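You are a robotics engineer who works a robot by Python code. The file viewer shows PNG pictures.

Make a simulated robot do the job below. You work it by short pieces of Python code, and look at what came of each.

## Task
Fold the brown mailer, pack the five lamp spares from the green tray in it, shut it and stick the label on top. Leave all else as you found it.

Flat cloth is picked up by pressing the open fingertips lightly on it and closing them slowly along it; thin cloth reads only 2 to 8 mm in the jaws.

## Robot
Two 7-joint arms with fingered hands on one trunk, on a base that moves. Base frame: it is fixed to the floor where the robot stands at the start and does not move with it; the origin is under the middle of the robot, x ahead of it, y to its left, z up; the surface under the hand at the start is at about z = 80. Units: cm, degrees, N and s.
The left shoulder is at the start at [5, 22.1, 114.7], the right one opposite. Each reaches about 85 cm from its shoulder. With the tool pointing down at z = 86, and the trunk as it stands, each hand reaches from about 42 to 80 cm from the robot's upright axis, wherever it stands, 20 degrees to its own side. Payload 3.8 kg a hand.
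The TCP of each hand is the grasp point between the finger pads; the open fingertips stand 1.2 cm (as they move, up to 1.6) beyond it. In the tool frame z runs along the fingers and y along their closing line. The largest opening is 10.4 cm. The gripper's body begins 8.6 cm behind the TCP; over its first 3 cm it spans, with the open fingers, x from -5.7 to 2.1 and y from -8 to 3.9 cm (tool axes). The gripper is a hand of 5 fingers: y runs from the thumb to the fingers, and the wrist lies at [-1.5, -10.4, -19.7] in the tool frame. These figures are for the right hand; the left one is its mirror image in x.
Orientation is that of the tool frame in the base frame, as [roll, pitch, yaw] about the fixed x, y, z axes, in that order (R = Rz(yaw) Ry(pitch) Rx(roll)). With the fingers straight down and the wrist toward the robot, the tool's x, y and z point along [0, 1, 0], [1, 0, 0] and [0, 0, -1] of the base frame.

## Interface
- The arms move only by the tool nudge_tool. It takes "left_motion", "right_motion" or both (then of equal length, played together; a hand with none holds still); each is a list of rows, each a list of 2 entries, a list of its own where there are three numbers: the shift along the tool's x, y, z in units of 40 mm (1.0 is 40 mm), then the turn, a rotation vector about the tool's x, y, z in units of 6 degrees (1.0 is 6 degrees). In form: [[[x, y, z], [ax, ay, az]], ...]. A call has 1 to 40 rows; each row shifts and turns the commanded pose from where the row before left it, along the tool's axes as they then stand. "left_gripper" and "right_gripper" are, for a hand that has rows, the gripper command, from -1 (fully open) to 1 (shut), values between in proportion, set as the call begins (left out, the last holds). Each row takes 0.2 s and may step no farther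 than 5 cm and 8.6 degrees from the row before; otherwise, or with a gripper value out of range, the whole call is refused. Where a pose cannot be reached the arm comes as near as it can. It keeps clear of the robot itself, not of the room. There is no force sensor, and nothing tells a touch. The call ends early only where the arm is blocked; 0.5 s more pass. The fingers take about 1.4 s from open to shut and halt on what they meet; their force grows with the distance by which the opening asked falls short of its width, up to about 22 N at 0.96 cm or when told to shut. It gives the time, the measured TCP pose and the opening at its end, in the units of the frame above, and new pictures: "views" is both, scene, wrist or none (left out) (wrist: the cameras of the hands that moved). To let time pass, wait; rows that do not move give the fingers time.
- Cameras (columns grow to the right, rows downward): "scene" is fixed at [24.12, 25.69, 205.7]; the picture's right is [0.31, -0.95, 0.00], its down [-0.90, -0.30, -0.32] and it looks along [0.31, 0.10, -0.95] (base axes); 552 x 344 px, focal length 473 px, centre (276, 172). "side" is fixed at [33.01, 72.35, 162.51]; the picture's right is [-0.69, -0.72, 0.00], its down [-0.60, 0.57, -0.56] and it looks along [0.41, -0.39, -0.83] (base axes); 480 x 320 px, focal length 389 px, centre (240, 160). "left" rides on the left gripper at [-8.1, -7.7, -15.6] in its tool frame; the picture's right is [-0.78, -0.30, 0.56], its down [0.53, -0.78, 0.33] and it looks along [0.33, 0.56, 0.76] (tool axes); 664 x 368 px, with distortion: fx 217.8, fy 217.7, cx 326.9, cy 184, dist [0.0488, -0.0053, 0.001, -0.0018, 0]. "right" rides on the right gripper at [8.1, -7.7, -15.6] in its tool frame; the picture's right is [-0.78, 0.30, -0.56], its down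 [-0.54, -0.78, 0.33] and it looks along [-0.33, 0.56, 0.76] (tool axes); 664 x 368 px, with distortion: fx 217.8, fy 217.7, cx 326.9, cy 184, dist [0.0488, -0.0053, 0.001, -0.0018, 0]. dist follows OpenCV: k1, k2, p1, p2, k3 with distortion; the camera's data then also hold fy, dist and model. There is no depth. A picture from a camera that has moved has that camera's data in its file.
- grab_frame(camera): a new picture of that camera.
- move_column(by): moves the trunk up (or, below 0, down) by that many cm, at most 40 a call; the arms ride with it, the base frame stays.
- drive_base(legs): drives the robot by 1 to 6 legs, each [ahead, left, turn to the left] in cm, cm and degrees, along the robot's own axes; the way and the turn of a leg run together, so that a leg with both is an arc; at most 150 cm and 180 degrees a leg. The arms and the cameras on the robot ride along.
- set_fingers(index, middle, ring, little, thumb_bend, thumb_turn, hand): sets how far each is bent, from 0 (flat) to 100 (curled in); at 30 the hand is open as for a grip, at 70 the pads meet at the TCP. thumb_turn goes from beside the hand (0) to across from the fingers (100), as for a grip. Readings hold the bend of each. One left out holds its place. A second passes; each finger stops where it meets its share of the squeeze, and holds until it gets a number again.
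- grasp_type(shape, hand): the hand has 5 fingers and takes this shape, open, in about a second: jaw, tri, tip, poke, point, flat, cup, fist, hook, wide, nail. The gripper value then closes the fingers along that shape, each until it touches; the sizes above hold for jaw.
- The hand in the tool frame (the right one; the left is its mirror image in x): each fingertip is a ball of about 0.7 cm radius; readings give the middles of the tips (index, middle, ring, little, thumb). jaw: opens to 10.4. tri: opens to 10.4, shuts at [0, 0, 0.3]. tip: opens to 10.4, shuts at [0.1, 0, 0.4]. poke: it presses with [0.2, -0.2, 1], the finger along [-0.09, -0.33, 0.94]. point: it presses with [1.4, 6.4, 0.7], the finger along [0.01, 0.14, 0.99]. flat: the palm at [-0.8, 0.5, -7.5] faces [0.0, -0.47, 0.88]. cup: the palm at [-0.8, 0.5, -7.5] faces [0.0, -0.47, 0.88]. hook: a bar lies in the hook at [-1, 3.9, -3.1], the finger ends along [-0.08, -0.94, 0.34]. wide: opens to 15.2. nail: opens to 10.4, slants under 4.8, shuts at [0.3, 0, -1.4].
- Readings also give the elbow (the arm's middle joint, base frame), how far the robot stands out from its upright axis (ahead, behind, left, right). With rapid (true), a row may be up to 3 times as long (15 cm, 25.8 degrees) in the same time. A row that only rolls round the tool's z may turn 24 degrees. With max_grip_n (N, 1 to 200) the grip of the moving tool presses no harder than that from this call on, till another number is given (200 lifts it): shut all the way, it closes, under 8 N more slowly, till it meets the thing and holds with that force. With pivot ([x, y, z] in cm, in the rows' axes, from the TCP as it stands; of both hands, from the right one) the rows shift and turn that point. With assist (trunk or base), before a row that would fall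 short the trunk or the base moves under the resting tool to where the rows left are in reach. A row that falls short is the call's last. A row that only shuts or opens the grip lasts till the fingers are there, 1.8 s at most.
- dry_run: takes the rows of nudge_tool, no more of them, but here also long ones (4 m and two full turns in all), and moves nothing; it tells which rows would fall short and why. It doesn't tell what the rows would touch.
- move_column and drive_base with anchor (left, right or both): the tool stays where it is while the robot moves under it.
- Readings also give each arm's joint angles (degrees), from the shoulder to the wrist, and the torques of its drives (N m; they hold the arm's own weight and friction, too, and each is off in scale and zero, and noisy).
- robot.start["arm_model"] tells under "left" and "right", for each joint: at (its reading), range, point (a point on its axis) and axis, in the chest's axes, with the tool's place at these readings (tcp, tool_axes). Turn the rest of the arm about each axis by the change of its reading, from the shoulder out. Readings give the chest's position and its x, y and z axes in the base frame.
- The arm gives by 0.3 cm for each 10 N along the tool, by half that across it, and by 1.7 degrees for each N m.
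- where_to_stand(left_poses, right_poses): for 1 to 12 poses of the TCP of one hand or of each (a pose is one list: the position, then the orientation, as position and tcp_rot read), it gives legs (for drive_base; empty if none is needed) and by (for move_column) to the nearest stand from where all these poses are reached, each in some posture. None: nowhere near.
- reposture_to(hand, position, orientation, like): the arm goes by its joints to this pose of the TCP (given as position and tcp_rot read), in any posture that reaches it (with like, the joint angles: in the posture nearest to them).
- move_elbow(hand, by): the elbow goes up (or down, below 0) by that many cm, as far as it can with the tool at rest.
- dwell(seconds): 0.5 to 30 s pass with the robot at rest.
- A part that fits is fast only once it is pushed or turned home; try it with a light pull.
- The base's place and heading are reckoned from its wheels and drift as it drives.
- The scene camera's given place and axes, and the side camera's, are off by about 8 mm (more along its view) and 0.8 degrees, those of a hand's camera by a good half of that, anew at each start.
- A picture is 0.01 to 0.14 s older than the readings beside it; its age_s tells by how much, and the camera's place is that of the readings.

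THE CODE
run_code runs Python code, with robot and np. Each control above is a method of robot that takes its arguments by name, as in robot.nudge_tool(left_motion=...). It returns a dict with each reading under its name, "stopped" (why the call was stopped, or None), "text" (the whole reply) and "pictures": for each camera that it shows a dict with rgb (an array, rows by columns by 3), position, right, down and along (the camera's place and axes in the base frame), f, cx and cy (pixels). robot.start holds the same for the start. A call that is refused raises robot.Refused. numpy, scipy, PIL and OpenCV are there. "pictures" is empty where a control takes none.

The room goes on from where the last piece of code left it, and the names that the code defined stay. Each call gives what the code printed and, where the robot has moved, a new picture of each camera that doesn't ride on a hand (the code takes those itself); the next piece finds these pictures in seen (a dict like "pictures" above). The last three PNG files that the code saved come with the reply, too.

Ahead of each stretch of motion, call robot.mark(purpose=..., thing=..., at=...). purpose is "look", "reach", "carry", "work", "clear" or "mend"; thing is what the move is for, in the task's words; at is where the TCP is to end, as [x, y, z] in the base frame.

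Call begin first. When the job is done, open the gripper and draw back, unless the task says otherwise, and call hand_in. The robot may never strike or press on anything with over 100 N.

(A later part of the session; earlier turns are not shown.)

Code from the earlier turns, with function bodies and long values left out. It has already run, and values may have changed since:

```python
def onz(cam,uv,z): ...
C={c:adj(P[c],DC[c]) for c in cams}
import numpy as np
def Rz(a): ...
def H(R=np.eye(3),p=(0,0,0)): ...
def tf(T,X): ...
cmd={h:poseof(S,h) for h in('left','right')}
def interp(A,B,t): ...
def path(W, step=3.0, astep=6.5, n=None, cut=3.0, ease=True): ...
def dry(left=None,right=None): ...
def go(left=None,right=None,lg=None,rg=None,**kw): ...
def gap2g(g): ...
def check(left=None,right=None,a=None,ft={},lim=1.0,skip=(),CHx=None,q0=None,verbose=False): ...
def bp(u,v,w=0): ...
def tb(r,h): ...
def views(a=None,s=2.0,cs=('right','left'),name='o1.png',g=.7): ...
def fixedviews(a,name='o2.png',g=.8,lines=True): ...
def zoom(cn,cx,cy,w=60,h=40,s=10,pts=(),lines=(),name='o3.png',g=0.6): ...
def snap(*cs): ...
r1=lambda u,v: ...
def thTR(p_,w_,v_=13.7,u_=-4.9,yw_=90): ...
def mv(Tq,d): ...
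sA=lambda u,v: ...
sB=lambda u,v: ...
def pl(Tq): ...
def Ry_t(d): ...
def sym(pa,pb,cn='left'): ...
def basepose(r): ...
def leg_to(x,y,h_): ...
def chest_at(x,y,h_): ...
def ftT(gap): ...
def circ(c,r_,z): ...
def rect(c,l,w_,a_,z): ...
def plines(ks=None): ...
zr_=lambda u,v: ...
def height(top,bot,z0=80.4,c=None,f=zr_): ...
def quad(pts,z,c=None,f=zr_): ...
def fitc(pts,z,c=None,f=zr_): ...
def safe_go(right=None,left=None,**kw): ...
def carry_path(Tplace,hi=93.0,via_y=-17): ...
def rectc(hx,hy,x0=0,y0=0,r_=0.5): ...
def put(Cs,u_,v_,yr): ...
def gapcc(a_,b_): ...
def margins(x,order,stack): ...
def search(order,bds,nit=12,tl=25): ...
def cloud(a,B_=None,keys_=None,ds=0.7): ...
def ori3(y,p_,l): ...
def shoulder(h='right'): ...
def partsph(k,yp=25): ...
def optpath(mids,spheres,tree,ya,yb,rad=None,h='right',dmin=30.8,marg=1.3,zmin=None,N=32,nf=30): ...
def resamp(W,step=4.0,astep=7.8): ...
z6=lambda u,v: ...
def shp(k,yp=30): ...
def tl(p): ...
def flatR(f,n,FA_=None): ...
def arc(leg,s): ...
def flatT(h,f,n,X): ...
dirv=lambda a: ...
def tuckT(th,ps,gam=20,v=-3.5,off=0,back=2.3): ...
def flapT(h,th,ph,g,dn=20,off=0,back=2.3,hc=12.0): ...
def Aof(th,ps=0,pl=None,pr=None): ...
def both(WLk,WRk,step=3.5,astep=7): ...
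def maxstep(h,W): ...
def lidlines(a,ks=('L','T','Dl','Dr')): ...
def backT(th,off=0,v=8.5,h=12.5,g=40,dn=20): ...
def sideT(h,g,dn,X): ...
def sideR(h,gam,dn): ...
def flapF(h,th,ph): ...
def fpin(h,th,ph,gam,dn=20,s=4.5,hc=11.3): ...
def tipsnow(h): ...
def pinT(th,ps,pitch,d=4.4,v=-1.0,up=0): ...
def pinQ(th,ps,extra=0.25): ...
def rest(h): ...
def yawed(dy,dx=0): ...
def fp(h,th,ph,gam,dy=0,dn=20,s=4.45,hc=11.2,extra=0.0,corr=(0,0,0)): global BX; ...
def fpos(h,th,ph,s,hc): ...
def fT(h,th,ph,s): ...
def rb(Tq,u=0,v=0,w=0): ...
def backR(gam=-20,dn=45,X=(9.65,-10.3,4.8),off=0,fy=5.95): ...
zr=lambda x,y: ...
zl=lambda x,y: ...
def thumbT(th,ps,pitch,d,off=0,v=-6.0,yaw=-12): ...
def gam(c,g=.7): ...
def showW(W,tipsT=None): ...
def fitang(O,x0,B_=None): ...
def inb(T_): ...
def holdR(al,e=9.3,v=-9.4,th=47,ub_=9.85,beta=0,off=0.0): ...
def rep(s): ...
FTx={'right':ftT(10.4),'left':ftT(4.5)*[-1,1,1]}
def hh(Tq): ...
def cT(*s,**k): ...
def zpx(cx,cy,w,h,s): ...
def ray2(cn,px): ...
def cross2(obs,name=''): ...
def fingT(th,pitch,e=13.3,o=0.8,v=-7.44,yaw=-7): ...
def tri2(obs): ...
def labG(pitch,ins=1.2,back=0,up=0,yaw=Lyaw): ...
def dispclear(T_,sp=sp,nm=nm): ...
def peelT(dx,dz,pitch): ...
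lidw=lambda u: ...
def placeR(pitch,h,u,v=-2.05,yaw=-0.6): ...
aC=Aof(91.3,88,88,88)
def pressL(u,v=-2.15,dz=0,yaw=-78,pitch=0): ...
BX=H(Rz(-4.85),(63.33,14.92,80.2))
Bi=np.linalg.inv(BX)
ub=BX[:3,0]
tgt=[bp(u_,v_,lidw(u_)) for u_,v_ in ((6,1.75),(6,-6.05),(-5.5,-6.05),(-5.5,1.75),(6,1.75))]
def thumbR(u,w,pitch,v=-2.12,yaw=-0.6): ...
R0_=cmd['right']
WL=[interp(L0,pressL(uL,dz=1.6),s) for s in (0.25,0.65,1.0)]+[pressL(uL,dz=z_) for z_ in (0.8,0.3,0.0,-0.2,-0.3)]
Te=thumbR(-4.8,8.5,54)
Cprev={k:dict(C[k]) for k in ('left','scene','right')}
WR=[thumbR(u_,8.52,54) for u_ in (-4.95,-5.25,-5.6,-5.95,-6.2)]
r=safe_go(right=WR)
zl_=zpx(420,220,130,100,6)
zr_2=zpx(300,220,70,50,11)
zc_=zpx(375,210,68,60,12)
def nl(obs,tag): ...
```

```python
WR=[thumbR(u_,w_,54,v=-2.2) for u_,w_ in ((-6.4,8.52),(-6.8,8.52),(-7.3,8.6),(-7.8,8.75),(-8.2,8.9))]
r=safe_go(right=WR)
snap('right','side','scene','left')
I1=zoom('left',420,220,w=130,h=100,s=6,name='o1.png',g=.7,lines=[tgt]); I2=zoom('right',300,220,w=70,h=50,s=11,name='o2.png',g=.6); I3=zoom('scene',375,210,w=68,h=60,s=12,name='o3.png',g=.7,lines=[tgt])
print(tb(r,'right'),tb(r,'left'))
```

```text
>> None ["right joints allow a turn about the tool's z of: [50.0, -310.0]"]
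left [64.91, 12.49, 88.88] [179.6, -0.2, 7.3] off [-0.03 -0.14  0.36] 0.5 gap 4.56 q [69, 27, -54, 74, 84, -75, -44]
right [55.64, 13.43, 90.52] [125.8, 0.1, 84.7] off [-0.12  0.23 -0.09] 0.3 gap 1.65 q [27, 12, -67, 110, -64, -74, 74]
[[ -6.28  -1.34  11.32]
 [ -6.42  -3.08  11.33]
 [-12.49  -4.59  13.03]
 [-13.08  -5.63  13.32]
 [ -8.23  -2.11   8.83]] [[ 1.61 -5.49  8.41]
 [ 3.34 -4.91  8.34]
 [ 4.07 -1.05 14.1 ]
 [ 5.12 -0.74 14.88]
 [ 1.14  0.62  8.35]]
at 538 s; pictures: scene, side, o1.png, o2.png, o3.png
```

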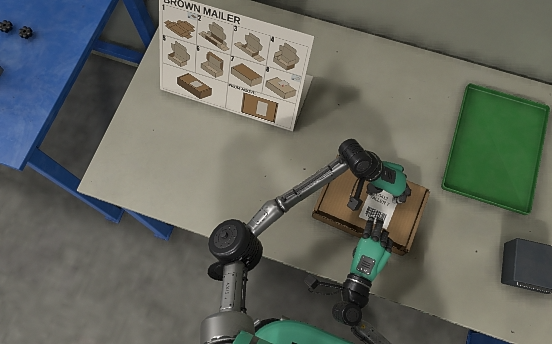

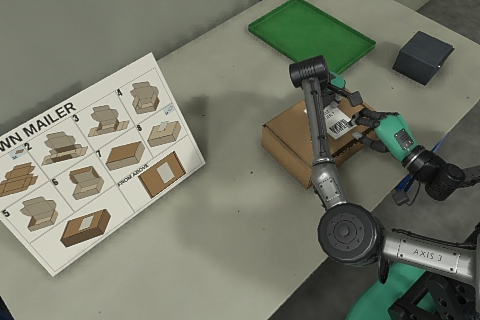

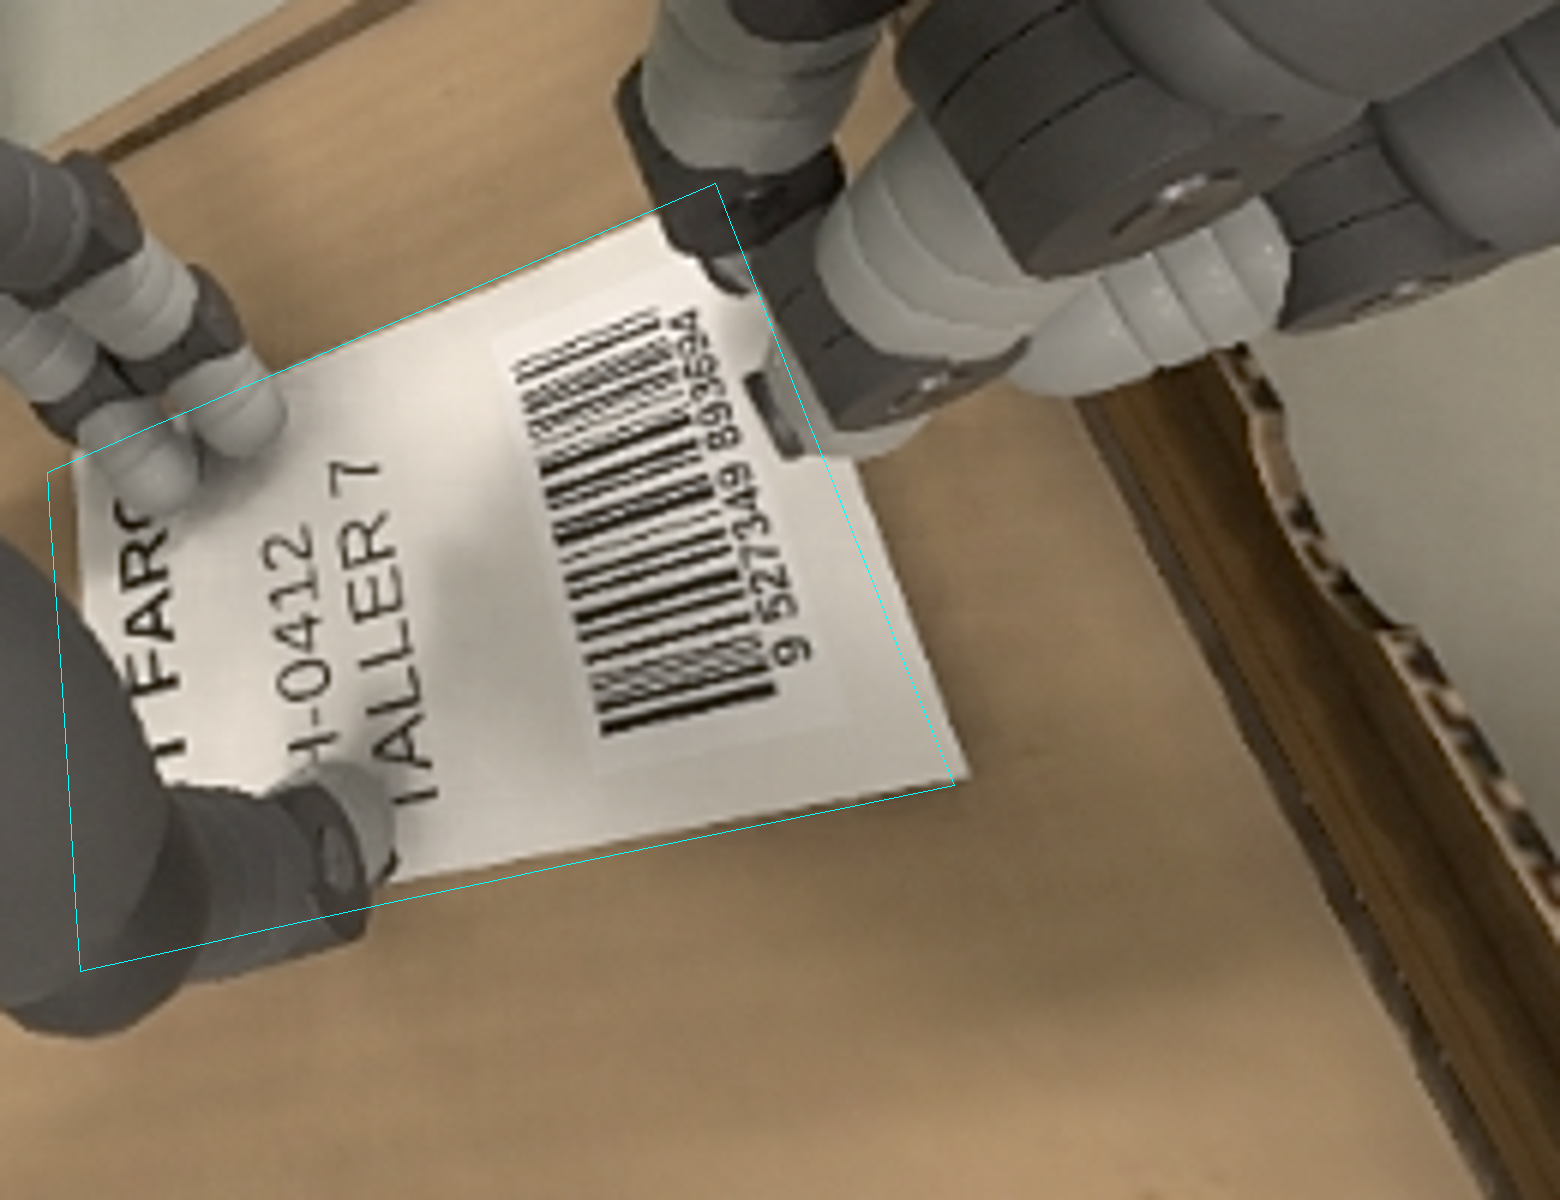

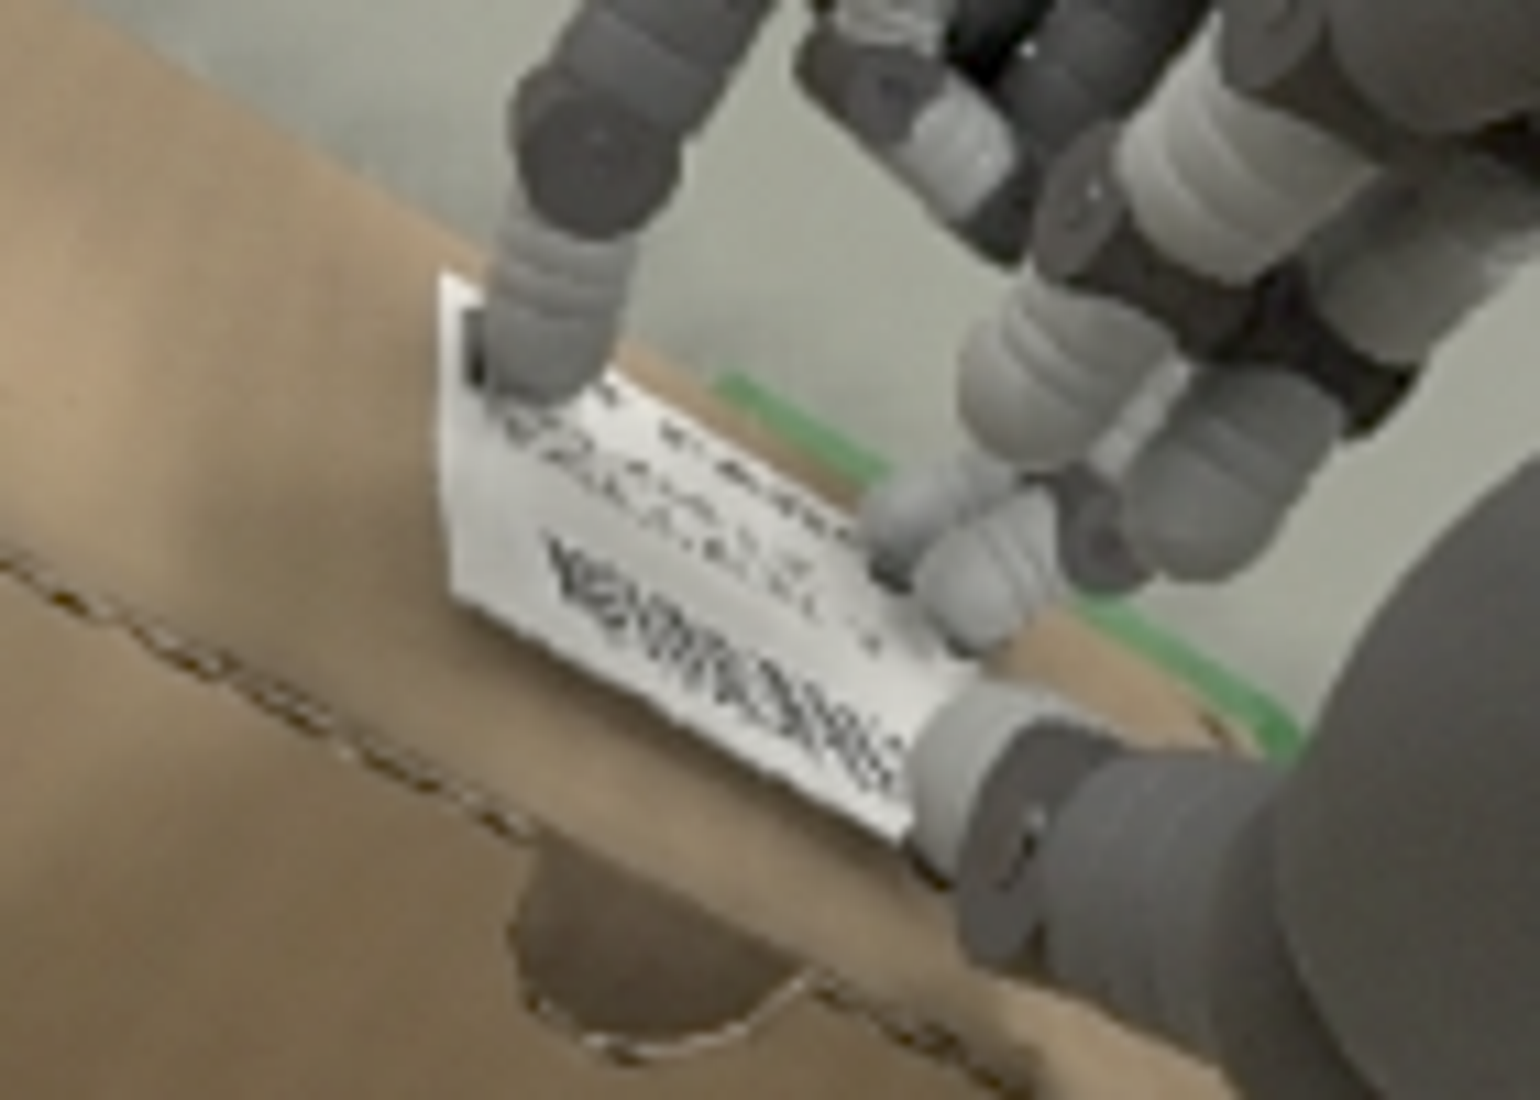

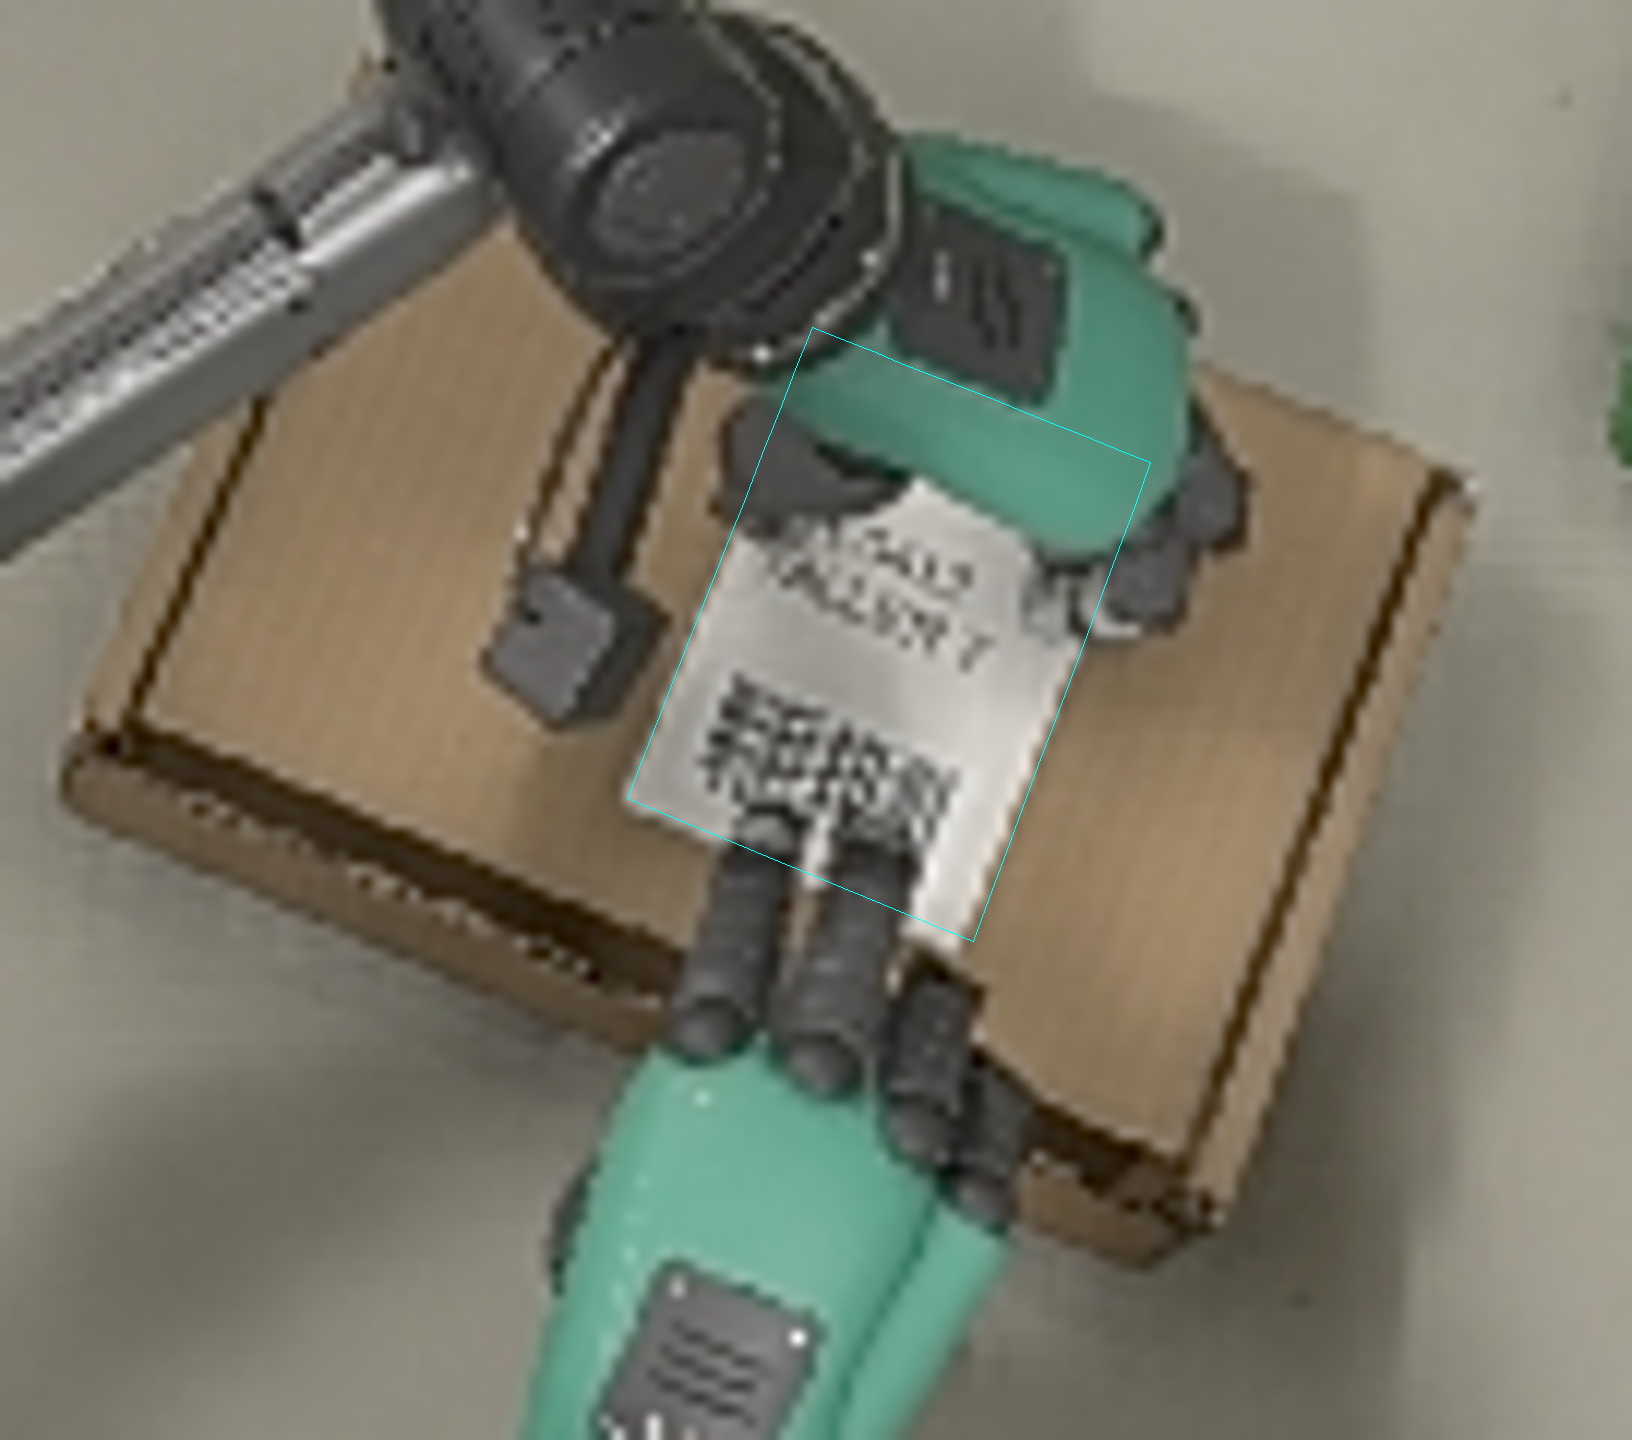

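```python
Cflat={k:dict(C[k]) for k in ('left','scene','right')}
R0_=cmd['right']; L0=cmd['left']
BXo=BX.copy(); BX=H(Rz(-5.0),BX[:3,3]-0.5*ub); Bi=np.linalg.inv(BX); ub=BX[:3,0]; vb=BX[:3,1]
tgt=[bp(u_,v_,lidw(u_)) for u_,v_ in ((6,1.75),(6,-6.05),(-5.5,-6.05),(-5.5,1.75),(6,1.75))]
print(np.round(L0[:3,3]-pressL(2.2,dz=-0.3)[:3,3],2))
us=[2.0,1.6,1.05,0.4,-0.25,-0.9,-1.55,-2.2,-2.85,-3.45,-3.9,-4.15]
WL=[pressL(u_,v=-2.1,dz=-0.3) for u_ in us]
Re=thumbR(-14.5,10.3,54,v=-2.2)
WR=[interp(R0_,Re,s) for s in (0.1,0.28,0.46,0.62,0.75,0.85,0.92,0.97,1,1,1,1)]
check(WL,WR,aC,ft={'right':ftT(1.7),'left':FTx['left']},lim=1.5,skip=('L',))
robot.mark(purpose='work',thing='smooth the label down on the lid',at=[round(float(v),1) for v in WL[-1][:3,3]])
r=safe_go(left=WL,right=WR)
snap('right','side','scene','left')
I1=zoom('left',340,230,w=130,h=100,s=6,name='o1.png',g=.7,lines=[tgt]); I2=zoom('right',290,205,w=70,h=50,s=11,name='o2.png',g=.6); I3=zoom('scene',375,210,w=68,h=60,s=12,name='o3.png',g=.7,lines=[tgt])
print(tb(r,'left'))
```

```text
[ 0.01  0.01 -0.01]
rows 12 ik err {'left': np.float64(0.0), 'right': np.float64(0.0)} end q {'left': [64, 36, -55, 93, 84, -72, -35], 'right': [18, 12, -70, 119, -72, -78, 69]}
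  r F/thumb 0.86@0; r F/thumb_tip 1.07@0; r T/thumb_tip 1.15@0
>> None ["left joints allow a turn about the tool's z of: [140.0, -190.0]", "right joints allow a turn about the tool's z of: [50.0, -290.0]"]
left [58.58, 13.4, 88.73] [180.0, -0.3, 7.4] off [-0.03  0.17  0.34] 0.5 gap 4.64 q [64, 36, -54, 94, 83, -72, -34]
right [48.84, 14.0, 92.04] [125.9, 0.0, 84.4] off [-0.14  0.19  0.03] 0.1 gap 1.65 q [22, 13, -73, 119, -70, -81, 70]
[[-4.25 -5.12  8.24]
 [-2.51 -4.61  8.2 ]
 [-1.81 -0.72 13.96]
 [-0.77 -0.41 14.74]
 [-4.82  1.02  8.2 ]]
at 541 s; pictures: scene, side, o1.png, o2.png, o3.png
```

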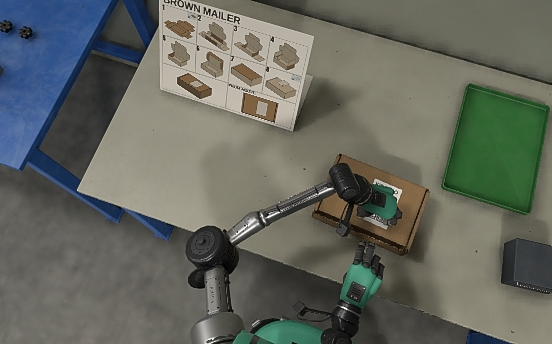

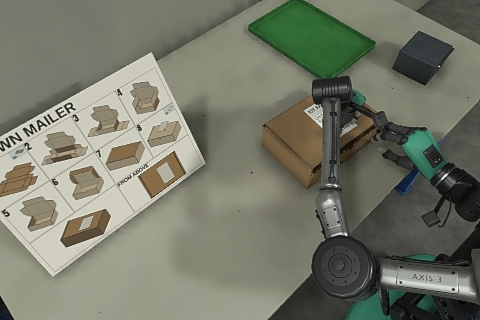

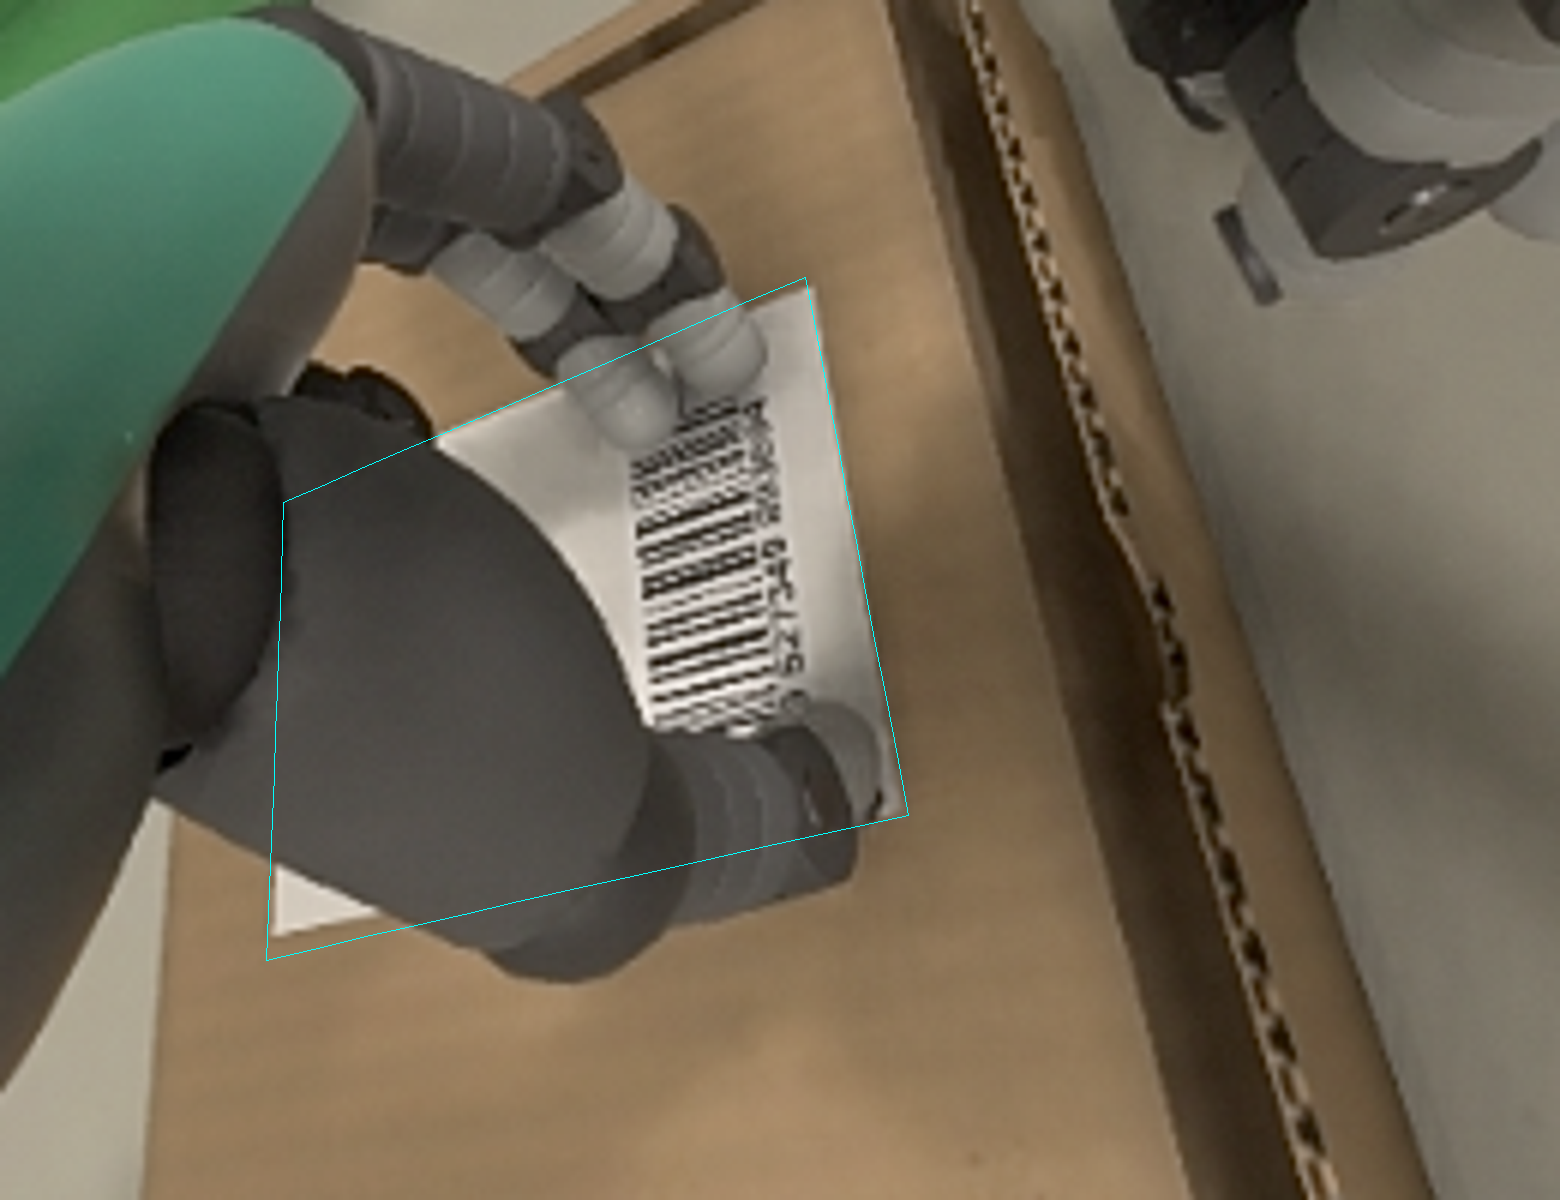

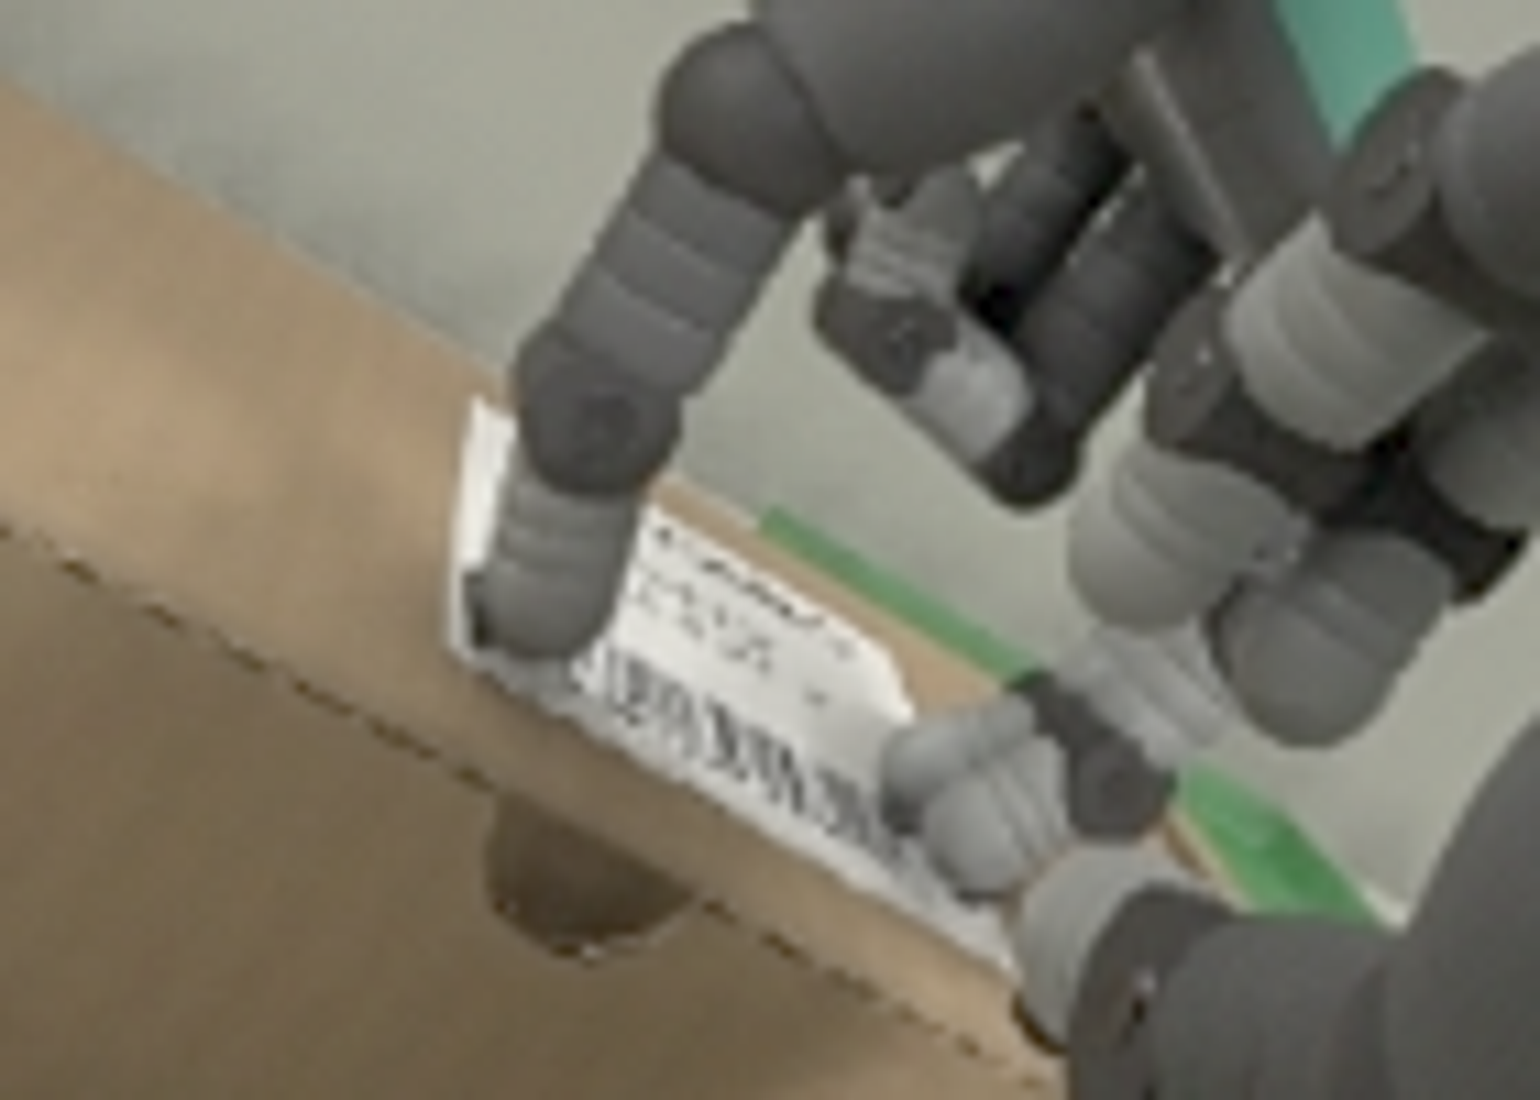

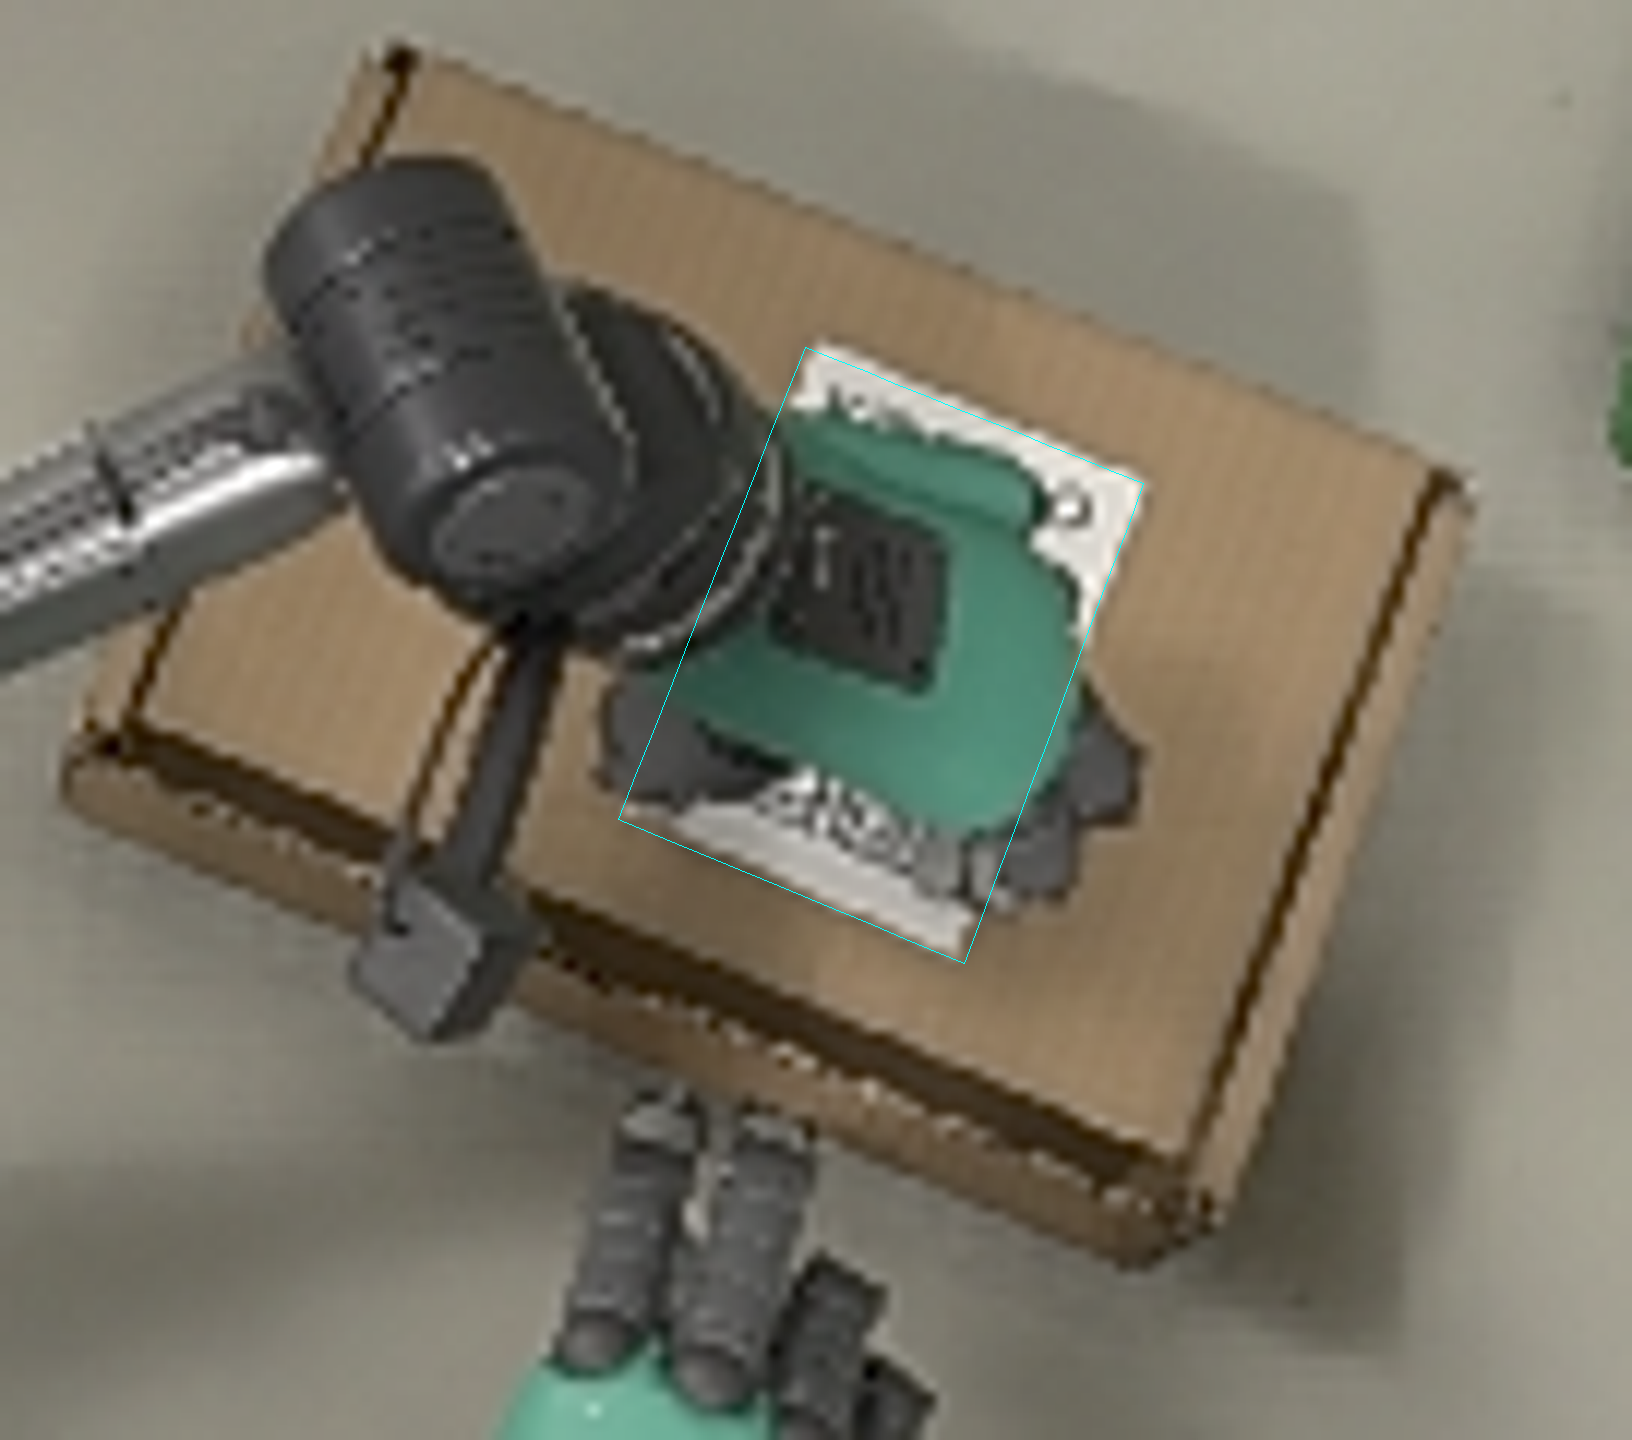

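```python
import inspect
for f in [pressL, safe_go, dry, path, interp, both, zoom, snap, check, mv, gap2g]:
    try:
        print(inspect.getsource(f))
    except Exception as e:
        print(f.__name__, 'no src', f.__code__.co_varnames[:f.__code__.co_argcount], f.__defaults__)
print({k:(np.round(v,2) if hasattr(v,'shape') else v) for k,v in cmd.items()})
print(np.round(pressL(-4.15,v=-2.1,dz=-0.3),2))
```

```text
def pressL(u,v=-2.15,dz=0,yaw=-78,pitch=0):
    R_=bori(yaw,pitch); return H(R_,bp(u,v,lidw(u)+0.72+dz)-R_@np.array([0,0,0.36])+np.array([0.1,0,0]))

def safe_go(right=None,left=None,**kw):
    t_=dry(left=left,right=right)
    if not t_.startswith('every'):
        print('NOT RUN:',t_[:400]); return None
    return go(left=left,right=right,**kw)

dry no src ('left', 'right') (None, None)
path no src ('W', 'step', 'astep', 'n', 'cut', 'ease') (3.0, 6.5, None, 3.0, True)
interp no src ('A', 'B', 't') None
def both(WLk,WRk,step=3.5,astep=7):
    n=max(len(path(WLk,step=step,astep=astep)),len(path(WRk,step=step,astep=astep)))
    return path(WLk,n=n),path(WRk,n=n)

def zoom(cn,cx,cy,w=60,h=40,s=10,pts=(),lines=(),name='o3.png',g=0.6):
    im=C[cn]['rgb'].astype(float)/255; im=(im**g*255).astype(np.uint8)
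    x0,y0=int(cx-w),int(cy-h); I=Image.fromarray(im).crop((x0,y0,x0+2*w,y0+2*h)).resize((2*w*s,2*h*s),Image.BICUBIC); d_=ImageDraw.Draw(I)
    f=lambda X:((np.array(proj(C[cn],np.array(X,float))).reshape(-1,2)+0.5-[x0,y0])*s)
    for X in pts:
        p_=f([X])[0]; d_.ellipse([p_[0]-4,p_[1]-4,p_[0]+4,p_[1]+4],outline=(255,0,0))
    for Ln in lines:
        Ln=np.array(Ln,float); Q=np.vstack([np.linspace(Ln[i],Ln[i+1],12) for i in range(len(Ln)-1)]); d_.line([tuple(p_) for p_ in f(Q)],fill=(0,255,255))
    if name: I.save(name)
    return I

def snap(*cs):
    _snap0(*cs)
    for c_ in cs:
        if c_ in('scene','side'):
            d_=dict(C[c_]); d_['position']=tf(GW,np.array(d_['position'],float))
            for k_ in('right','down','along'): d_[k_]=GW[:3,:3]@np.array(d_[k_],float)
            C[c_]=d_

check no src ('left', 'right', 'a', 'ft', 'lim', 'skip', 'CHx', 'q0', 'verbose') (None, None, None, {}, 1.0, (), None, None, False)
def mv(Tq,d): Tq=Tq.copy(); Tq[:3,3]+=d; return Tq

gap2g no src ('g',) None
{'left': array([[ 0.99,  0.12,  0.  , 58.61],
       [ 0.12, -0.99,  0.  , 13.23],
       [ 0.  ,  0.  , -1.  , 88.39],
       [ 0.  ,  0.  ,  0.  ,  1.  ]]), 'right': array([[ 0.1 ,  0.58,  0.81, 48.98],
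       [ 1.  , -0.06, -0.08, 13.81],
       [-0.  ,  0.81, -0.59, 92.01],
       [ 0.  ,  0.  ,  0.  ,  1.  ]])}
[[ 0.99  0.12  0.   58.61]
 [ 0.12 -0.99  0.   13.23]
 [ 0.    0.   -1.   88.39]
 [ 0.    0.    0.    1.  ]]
at 541 s; pictures: none, as the robot has not moved
```

```python
snap('left','right','scene','side')
views(None)
zoom('right',290,205,w=70,h=50,s=8)
fixedviews(aC,lines=False)
W=[pressL(u,v=-2.1,dz=-0.3) for u in np.linspace(-4.15,4.2,13)[1:]]
print(dry(left=W)[:200])
print([round(lidw(u),2) for u in (-5,-4,0,4,6)])
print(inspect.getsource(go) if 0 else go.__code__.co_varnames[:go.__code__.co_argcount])
```

```text
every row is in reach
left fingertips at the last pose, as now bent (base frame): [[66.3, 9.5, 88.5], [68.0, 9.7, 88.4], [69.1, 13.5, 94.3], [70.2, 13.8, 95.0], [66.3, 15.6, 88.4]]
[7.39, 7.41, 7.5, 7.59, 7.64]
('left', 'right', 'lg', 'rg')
at 541 s; pictures: scene, side, o1.png, o3.png, o2.png
```

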